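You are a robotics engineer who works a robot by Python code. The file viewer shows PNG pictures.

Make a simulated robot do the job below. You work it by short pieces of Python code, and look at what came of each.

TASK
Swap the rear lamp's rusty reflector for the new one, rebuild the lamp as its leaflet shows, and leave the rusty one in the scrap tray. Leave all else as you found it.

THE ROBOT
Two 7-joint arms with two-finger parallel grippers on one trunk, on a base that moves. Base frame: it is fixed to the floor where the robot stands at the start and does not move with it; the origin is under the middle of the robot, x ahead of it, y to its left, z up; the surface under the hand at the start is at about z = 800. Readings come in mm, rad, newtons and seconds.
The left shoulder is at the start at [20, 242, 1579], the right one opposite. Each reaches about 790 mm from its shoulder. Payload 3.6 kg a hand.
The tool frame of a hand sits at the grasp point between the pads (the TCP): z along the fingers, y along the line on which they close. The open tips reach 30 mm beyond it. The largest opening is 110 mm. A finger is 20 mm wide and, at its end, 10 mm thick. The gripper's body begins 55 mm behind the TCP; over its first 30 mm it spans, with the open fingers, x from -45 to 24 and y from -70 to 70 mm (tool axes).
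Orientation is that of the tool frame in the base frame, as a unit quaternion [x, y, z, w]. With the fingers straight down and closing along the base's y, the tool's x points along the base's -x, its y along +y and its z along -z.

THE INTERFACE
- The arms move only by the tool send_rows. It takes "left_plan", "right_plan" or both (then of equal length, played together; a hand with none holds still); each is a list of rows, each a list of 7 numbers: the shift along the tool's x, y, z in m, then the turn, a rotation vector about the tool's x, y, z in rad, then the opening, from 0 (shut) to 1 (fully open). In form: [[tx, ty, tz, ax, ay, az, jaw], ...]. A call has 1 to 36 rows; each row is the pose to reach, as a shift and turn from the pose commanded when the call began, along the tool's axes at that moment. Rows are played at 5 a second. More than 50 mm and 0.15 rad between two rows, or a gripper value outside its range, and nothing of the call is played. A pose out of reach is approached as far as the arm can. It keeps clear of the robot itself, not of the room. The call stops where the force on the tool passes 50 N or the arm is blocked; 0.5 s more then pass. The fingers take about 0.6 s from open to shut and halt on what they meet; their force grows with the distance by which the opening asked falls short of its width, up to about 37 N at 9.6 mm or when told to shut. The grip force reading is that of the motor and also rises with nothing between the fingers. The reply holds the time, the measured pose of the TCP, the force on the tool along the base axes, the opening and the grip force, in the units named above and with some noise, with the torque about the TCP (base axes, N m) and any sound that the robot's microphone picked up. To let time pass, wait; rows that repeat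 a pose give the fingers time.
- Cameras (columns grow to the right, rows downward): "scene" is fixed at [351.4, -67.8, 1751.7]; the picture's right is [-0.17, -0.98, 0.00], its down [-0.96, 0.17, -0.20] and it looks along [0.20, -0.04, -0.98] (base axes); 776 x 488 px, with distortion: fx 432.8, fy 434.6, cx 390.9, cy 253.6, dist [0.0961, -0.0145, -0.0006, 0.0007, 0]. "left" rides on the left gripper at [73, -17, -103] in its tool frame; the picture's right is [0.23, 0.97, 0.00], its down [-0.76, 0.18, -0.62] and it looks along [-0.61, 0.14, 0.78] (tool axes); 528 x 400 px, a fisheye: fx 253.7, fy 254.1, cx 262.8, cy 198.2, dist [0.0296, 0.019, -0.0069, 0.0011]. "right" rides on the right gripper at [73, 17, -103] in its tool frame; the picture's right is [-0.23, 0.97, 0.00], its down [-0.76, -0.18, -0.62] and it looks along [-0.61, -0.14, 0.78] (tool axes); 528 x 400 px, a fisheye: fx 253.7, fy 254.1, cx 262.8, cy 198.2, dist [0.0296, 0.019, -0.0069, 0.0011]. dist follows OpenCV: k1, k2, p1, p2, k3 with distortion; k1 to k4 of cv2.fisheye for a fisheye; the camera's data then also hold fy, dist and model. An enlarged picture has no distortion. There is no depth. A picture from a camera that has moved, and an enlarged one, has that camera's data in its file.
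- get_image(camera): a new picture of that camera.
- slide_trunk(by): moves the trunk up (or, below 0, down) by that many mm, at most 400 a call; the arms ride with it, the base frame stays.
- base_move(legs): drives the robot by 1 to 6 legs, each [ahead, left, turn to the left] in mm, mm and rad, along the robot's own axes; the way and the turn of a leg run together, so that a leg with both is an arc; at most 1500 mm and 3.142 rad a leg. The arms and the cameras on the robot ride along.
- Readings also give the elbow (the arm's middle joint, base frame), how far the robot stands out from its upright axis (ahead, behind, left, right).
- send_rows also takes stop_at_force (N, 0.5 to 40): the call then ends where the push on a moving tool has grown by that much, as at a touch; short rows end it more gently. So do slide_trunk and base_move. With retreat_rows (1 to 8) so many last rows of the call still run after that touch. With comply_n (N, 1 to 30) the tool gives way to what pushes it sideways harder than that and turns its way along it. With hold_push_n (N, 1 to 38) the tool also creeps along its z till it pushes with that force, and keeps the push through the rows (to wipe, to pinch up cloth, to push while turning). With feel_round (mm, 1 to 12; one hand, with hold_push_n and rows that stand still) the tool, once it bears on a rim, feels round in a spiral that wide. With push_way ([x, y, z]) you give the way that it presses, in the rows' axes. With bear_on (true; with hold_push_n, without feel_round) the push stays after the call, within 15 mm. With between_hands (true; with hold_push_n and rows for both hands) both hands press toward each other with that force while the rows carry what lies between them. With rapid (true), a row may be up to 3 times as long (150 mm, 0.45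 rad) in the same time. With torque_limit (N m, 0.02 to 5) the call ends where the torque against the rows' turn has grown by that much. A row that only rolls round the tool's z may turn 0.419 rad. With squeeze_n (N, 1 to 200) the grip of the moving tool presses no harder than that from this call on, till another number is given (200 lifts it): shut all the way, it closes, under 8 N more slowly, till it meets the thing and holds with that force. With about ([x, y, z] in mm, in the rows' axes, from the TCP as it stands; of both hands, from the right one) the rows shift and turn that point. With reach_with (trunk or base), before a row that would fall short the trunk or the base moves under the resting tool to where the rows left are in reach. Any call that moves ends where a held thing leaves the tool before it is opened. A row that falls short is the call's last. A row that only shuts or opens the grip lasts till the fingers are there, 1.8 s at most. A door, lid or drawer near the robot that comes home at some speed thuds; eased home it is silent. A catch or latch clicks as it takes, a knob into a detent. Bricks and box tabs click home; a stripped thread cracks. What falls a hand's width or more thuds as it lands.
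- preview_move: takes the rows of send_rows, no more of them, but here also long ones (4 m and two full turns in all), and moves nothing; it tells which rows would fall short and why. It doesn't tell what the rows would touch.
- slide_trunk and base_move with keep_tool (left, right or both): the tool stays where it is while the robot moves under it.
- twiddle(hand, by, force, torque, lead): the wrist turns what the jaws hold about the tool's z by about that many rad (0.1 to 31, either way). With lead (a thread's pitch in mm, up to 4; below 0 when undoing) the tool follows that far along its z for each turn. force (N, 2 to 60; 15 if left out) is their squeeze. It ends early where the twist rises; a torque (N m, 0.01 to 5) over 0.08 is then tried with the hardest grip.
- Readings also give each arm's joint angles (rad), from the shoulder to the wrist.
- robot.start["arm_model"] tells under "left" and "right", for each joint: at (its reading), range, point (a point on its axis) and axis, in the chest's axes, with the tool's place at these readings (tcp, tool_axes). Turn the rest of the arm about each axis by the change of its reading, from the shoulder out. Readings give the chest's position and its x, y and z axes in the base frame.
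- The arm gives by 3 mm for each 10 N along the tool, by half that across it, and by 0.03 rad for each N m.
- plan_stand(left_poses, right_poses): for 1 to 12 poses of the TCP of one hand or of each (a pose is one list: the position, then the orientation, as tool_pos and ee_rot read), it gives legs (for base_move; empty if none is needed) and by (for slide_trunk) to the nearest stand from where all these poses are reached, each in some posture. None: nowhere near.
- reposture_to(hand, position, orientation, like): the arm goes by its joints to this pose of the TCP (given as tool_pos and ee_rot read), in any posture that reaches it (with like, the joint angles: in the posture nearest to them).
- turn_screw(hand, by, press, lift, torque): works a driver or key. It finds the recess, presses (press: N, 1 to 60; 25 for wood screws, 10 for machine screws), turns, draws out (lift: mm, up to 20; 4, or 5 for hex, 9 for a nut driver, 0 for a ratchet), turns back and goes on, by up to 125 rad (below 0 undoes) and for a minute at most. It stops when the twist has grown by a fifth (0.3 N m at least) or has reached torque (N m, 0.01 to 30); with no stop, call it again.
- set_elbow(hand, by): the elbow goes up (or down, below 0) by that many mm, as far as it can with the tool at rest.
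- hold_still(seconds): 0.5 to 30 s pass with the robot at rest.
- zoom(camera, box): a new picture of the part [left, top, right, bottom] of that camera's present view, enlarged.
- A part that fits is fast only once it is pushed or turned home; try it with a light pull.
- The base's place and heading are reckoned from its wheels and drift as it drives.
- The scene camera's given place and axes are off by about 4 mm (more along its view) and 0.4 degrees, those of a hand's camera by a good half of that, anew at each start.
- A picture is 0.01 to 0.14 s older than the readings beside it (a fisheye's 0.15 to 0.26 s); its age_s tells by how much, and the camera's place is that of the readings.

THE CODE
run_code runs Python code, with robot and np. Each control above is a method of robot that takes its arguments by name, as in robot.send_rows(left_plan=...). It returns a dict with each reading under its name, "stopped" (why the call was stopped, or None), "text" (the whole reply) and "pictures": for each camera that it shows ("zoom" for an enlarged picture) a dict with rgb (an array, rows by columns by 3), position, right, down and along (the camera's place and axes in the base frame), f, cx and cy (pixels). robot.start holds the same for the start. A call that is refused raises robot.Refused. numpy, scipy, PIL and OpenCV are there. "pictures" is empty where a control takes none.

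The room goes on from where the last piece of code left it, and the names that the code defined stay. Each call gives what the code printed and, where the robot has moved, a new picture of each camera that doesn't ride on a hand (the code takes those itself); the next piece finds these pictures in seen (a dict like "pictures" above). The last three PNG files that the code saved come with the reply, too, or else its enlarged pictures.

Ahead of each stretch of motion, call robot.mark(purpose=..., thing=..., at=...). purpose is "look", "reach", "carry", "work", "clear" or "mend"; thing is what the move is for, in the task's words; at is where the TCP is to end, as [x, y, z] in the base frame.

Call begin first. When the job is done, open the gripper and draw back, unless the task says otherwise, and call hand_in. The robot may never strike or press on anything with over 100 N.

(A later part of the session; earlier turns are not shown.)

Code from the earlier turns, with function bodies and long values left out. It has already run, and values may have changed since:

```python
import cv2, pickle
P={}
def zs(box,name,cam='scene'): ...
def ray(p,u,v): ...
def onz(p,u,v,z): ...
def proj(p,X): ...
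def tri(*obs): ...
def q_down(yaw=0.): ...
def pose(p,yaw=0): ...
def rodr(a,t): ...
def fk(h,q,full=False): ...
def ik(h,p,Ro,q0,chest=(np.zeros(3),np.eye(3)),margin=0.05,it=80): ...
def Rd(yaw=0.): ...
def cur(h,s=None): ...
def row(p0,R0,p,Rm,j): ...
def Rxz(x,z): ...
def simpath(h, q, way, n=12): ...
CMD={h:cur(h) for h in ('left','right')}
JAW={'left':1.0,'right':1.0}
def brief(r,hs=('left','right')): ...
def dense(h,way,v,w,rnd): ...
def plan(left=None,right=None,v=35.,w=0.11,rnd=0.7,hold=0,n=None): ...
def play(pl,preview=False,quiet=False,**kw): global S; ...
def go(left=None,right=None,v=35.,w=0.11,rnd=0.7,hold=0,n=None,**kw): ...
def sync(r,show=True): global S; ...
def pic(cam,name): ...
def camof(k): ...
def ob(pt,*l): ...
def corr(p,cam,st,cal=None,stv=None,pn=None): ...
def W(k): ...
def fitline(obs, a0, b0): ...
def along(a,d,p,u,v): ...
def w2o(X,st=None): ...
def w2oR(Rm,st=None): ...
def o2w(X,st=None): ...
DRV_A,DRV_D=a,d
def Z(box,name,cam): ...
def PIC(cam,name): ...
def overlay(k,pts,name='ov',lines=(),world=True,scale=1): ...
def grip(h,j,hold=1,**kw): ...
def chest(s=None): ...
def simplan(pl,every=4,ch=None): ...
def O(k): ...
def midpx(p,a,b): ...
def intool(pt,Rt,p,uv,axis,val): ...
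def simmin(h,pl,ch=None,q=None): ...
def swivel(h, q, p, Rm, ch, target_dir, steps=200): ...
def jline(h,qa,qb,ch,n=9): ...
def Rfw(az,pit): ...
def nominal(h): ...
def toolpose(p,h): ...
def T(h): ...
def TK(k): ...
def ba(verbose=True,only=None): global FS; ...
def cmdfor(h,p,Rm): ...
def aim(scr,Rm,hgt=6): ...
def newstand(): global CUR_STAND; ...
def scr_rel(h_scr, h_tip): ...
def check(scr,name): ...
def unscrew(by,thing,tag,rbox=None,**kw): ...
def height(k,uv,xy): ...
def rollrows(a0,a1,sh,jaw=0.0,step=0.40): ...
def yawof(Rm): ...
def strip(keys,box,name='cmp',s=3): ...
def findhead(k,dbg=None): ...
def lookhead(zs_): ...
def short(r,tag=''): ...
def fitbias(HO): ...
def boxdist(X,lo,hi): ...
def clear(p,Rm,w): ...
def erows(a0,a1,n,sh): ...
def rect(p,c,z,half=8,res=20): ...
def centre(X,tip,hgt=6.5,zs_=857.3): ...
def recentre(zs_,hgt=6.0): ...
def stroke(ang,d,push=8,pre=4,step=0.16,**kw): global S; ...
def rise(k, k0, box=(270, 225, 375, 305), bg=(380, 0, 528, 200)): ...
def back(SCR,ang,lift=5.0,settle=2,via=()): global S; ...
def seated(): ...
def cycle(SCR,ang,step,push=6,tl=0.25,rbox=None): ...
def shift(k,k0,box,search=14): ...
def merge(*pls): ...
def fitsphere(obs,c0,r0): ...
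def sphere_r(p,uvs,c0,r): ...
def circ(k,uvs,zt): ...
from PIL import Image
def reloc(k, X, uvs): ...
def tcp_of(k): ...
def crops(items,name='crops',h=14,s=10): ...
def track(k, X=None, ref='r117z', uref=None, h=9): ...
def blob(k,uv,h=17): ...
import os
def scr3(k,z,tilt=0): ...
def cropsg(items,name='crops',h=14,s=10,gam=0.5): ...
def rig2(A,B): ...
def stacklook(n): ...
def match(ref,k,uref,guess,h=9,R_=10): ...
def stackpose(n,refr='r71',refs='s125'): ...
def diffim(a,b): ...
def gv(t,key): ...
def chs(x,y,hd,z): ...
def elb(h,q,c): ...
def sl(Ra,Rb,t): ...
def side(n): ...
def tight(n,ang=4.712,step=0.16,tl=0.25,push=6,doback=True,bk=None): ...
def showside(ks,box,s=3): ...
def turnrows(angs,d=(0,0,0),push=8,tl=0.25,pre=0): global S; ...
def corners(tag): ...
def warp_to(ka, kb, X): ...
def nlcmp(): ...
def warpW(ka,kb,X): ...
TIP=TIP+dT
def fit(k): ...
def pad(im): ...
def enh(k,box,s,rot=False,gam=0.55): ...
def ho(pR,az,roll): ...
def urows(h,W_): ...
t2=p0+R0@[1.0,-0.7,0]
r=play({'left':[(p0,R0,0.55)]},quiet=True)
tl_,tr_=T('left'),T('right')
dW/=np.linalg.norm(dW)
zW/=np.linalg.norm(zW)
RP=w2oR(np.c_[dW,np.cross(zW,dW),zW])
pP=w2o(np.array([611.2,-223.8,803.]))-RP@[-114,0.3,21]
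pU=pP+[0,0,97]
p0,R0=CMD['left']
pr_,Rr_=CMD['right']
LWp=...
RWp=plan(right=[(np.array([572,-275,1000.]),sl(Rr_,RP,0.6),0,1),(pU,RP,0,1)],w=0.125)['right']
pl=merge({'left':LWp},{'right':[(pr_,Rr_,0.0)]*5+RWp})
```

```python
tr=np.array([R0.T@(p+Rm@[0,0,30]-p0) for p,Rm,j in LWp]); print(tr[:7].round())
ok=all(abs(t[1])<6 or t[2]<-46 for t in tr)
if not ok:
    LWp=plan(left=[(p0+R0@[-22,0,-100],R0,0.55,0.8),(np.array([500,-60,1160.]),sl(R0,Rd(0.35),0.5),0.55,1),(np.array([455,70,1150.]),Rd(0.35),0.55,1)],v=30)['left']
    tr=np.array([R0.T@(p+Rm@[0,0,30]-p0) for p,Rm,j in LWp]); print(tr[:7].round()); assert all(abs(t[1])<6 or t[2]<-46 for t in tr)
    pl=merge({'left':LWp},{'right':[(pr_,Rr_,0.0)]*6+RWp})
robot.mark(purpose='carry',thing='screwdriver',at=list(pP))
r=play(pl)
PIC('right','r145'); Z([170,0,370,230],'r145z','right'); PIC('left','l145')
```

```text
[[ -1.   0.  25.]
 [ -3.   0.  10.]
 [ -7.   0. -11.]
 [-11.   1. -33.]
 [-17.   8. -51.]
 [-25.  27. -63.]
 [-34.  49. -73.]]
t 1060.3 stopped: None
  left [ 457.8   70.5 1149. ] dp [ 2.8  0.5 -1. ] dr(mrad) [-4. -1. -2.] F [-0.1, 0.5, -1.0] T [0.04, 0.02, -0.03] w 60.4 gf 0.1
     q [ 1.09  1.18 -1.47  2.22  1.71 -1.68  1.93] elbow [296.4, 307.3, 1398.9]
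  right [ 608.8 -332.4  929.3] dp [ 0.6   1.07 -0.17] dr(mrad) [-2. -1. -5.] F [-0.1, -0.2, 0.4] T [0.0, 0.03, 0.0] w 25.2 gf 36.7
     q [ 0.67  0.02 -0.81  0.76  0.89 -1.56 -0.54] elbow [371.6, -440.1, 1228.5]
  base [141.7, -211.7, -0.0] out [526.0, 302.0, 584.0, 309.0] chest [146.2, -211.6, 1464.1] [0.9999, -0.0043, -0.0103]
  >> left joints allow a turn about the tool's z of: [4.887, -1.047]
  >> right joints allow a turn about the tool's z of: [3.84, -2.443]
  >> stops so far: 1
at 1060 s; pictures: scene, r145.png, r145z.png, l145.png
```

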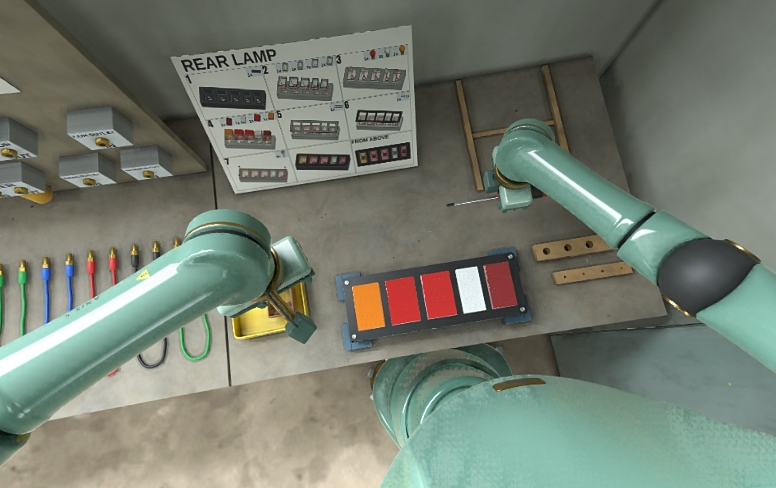

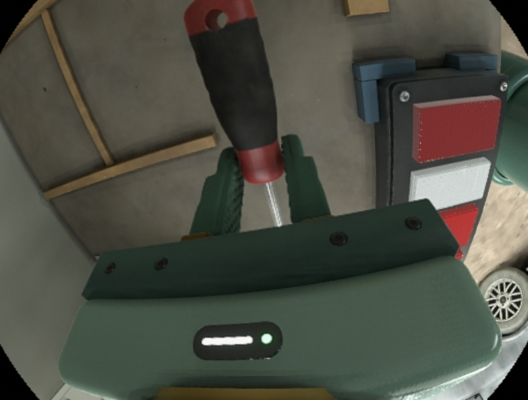

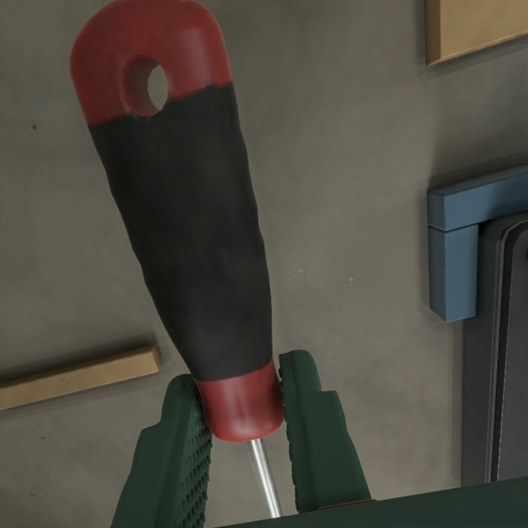

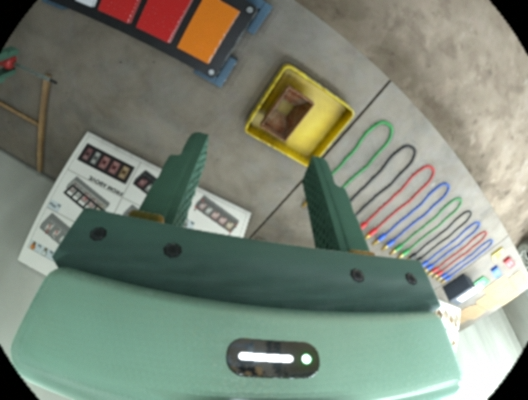

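```python
r=robot.slide_trunk(by=-84); sync(r,False); print(r['stopped'],T('right')[0],r['right_elbow'],r['left_tool_pos'])
CMD['right']=T('right')
r=go(right=[(pP-[0,0,5],RP,0,1)],v=2.2,stop_at_force=2.5)
print(T('right'))
Z([170,0,370,230],'r146z','right')
Image.fromarray(np.hstack([P['r12']['rgb'],P['r146z']['rgb']])).save('cmp.png'); os.remove('r146z.png')
```

```text
None [ 608.21 -333.5   845.85] [359.1, -431.1, 1131.5] [456.2, 68.6, 1066.8]
t 1064.2 stopped: stopped in row 9 (right hand): the force on the tool changed by as much as was asked; the commanded pose now lies on the row's line, as far along as the tool got
  right [ 609.2 -333.7  832.4] dp [0. 0. 0.] dr(mrad) [0. 0. 0.] F [-0.4, 0.3, 1.1] T [0.04, 0.03, -0.01] w 25.2 gf 36.9
     q [ 0.62 -0.04 -0.61  0.73  0.7  -1.54 -0.63] elbow [363.7, -428.3, 1135.2]
  base [141.7, -211.7, -0.0] out [527.0, 302.0, 586.0, 303.0] chest [152.1, -210.6, 1381.2] [0.9995, -0.0042, -0.0298]
  >> right joints allow a turn about the tool's z of: [2.967, -2.443]
  >> stops so far: 1
  >> stopped in row 9 (right hand): the force on the tool changed by as much as was asked; the commanded pose now lies on the row's line, as far along as the tool got
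(array([ 607.35, -333.97,  832.66]), array([[-0.03, -1.  , -0.  ],
       [-1.  ,  0.03, -0.07],
       [ 0.07,  0.  , -1.  ]]))
at 1064 s; pictures: scene, cmp.png
```

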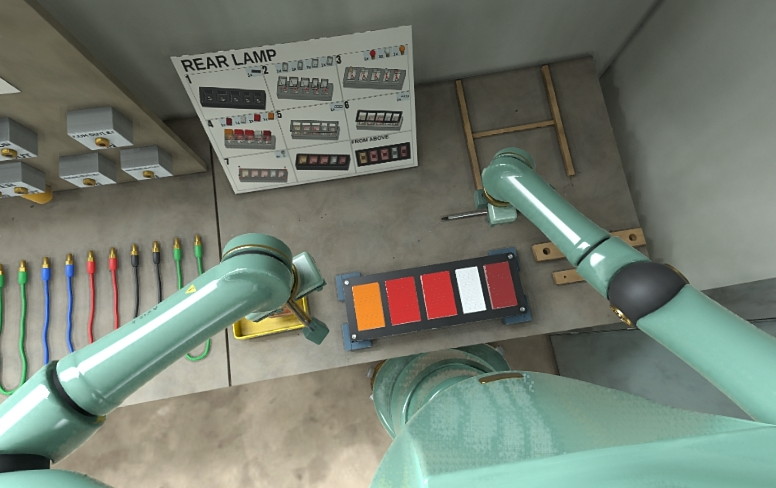

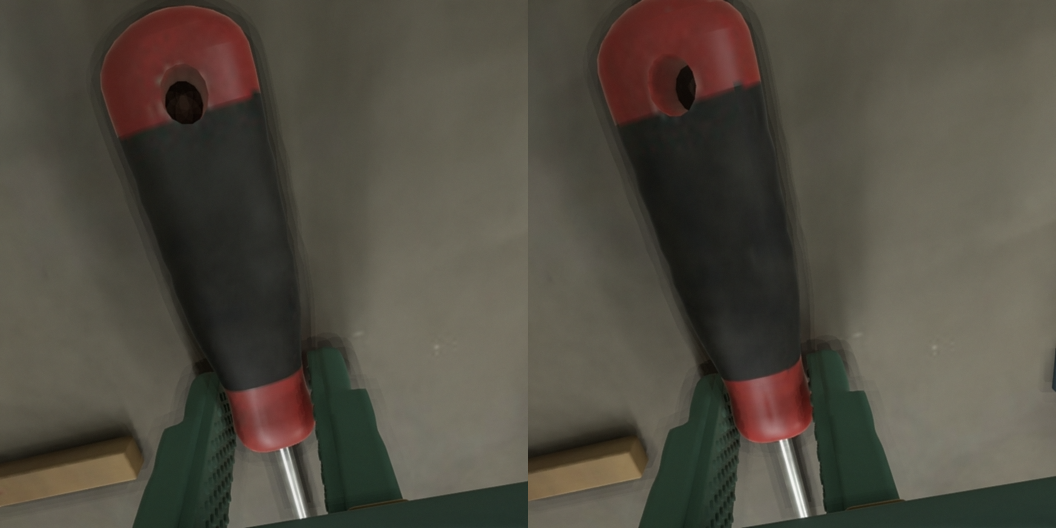

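```python
p0,R0=CMD['right']
robot.mark(purpose='clear',thing='screwdriver',at=[560,-320,985])
r=play({'right':[(p0,R0,0.44)]*2},quiet=True); print(r['right_gripper_width'],r['right_contact_force'])
Z([170,0,370,230],'r147z','right')
JAW['right']=0.44
pl=plan(right=[(p0+[0,0,60],R0,0.44,0.7),(np.array([560,-320,985.]),R0,0.8,1)],v=28,hold=1)
print(simmin('right',pl['right']))
Image.fromarray(np.hstack([P['r12']['rgb'],P['r147z']['rgb']])).save('cmp.png'); os.remove('r147z.png')
```

```text
48.0 [0.7, 0.0, -0.3]
(np.float64(-439.0), array([ 299., -405., 1099.]), array([ 0.37, -0.12, -0.34,  1.58,  0.97, -2.57, -0.17]), np.float64(0.0))
at 1065 s; pictures: scene, cmp.png
```

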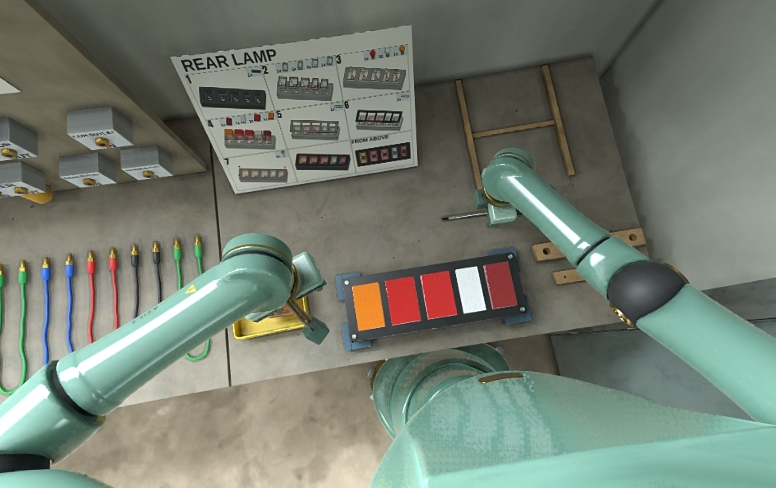

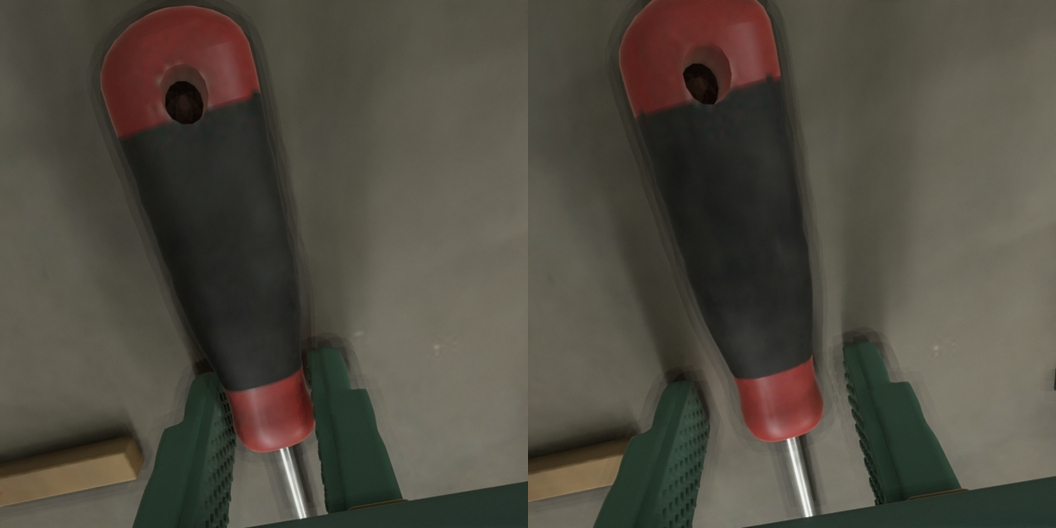

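```python
end=np.array([560,-420,975.])
pl=plan(right=[(p0+[0,0,65],R0,0.44,0.7),(end,R0,0.8,1)],v=28,hold=1)
res=simmin('right',pl['right']); print(res); assert res[0]>-570
robot.mark(purpose='clear',thing='screwdriver',at=list(end))
r=play(pl)
PIC('scene','sF'); Z([330,235,540,360],'sF1','scene'); PIC('right','rF')
```

```text
(np.float64(-474.0), array([ 289., -474., 1091.]), array([ 0.33,  0.09, -0.24,  1.66,  1.1 , -2.53, -0.3 ]), np.float64(0.0))
t 1067.5 stopped: None
  right [ 561.2 -418.7  975.3] dp [1.2 1.3 0.3] dr(mrad) [-1. -1.  6.] F [0.5, -0.9, 0.2] T [0.0, 0.0, 0.02] w 88.2 gf 0.0
     q [ 0.33  0.07 -0.23  1.67  1.09 -2.55 -0.31] elbow [290.2, -468.8, 1090.8]
  base [141.7, -211.7, -0.0] out [480.0, 302.0, 586.0, 313.0] chest [152.5, -210.7, 1381.2] [0.9995, -0.0043, -0.0301]
  >> right joints allow a turn about the tool's z of: [0.873, -2.967]
  >> stops so far: 1
at 1068 s; pictures: scene, sF.png, sF1.png, rF.png
```

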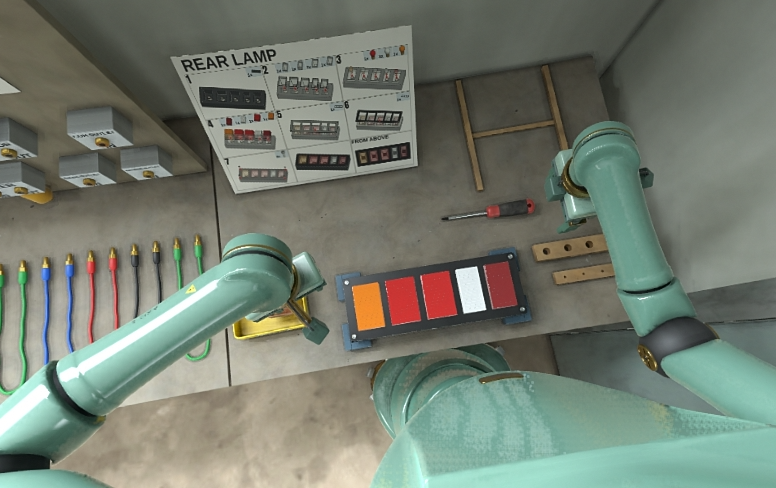

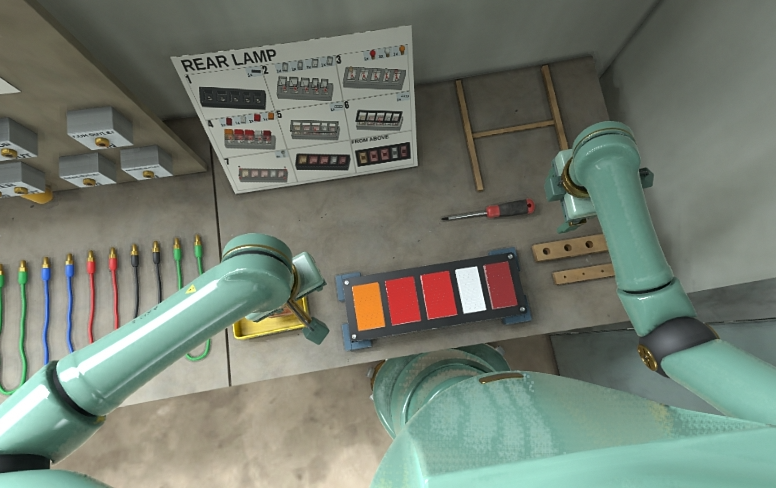

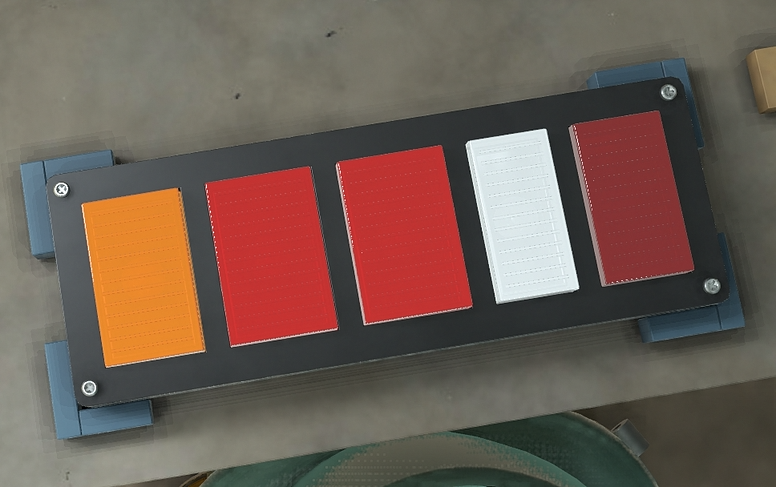

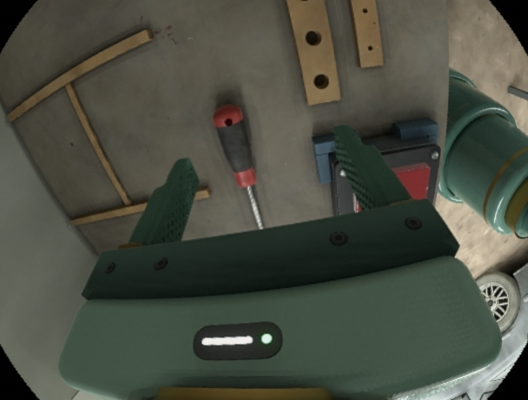

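```python
s0=robot.start['pictures']['scene']['rgb']; s1=P['sF']['rgb']
Image.fromarray(np.vstack([cv2.resize(s[20:400,150:690],None,fx=1.6,fy=1.6,interpolation=cv2.INTER_CUBIC) for s in (s0,s1)])).save('cmp.png')
Z([290,35,425,180],'sF2','scene')
PIC('left','lF'); os.remove('lF.png')
uv=proj(W('lF'),[[490,160,825],[440,0,856]]); print(uv)
u,v=uv[0]; Z([max(0,u-150),max(0,v-110),u+90,max(0,v-110)+240],'lF1','left')
```

```text
[[302.17 134.5 ]
 [220.28  47.  ]]
at 1068 s; pictures: cmp.png, sF2.png, lF1.png
```

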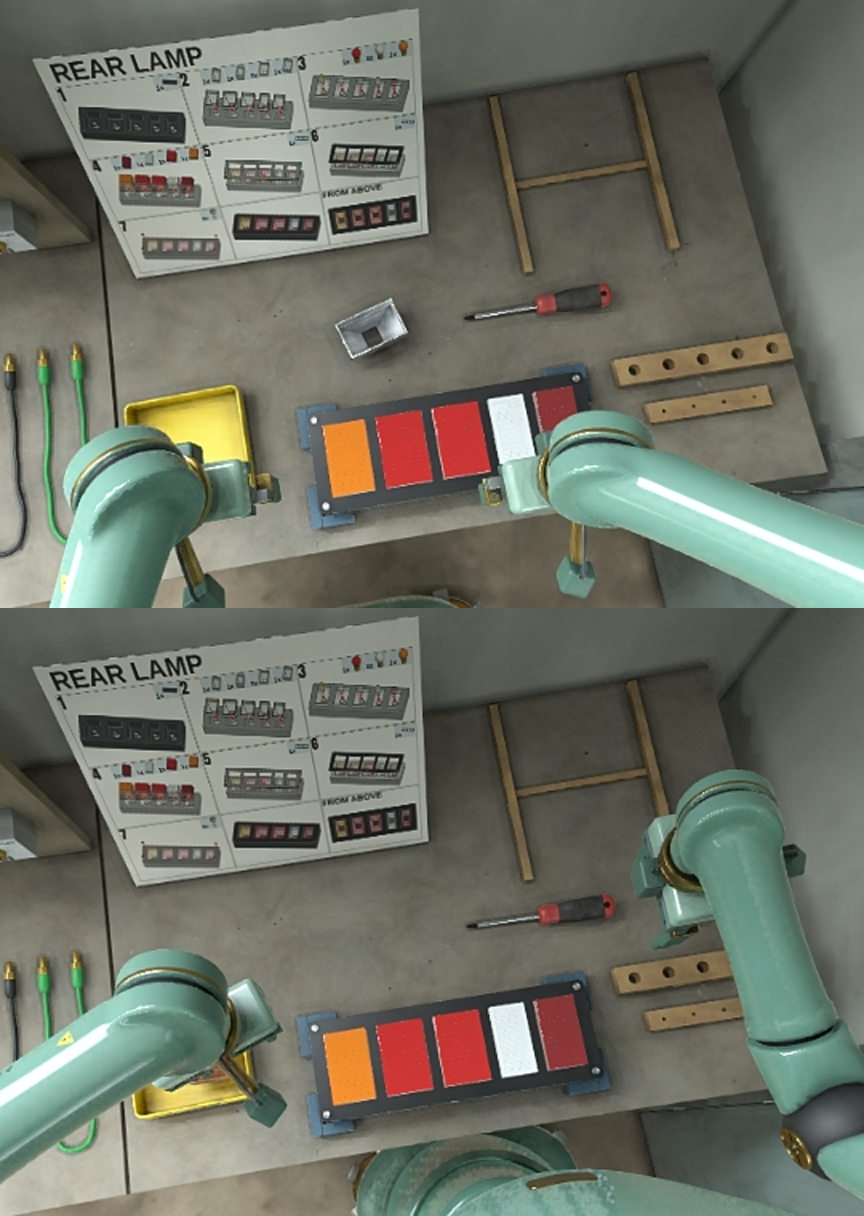

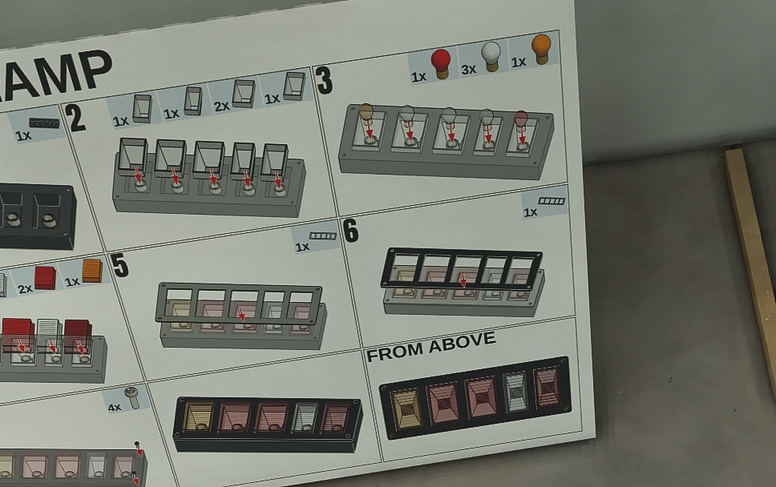

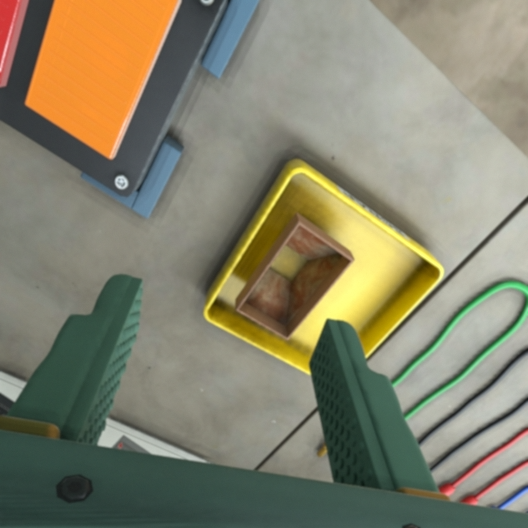

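Request:
hand_in()

```text
Handed in.
```

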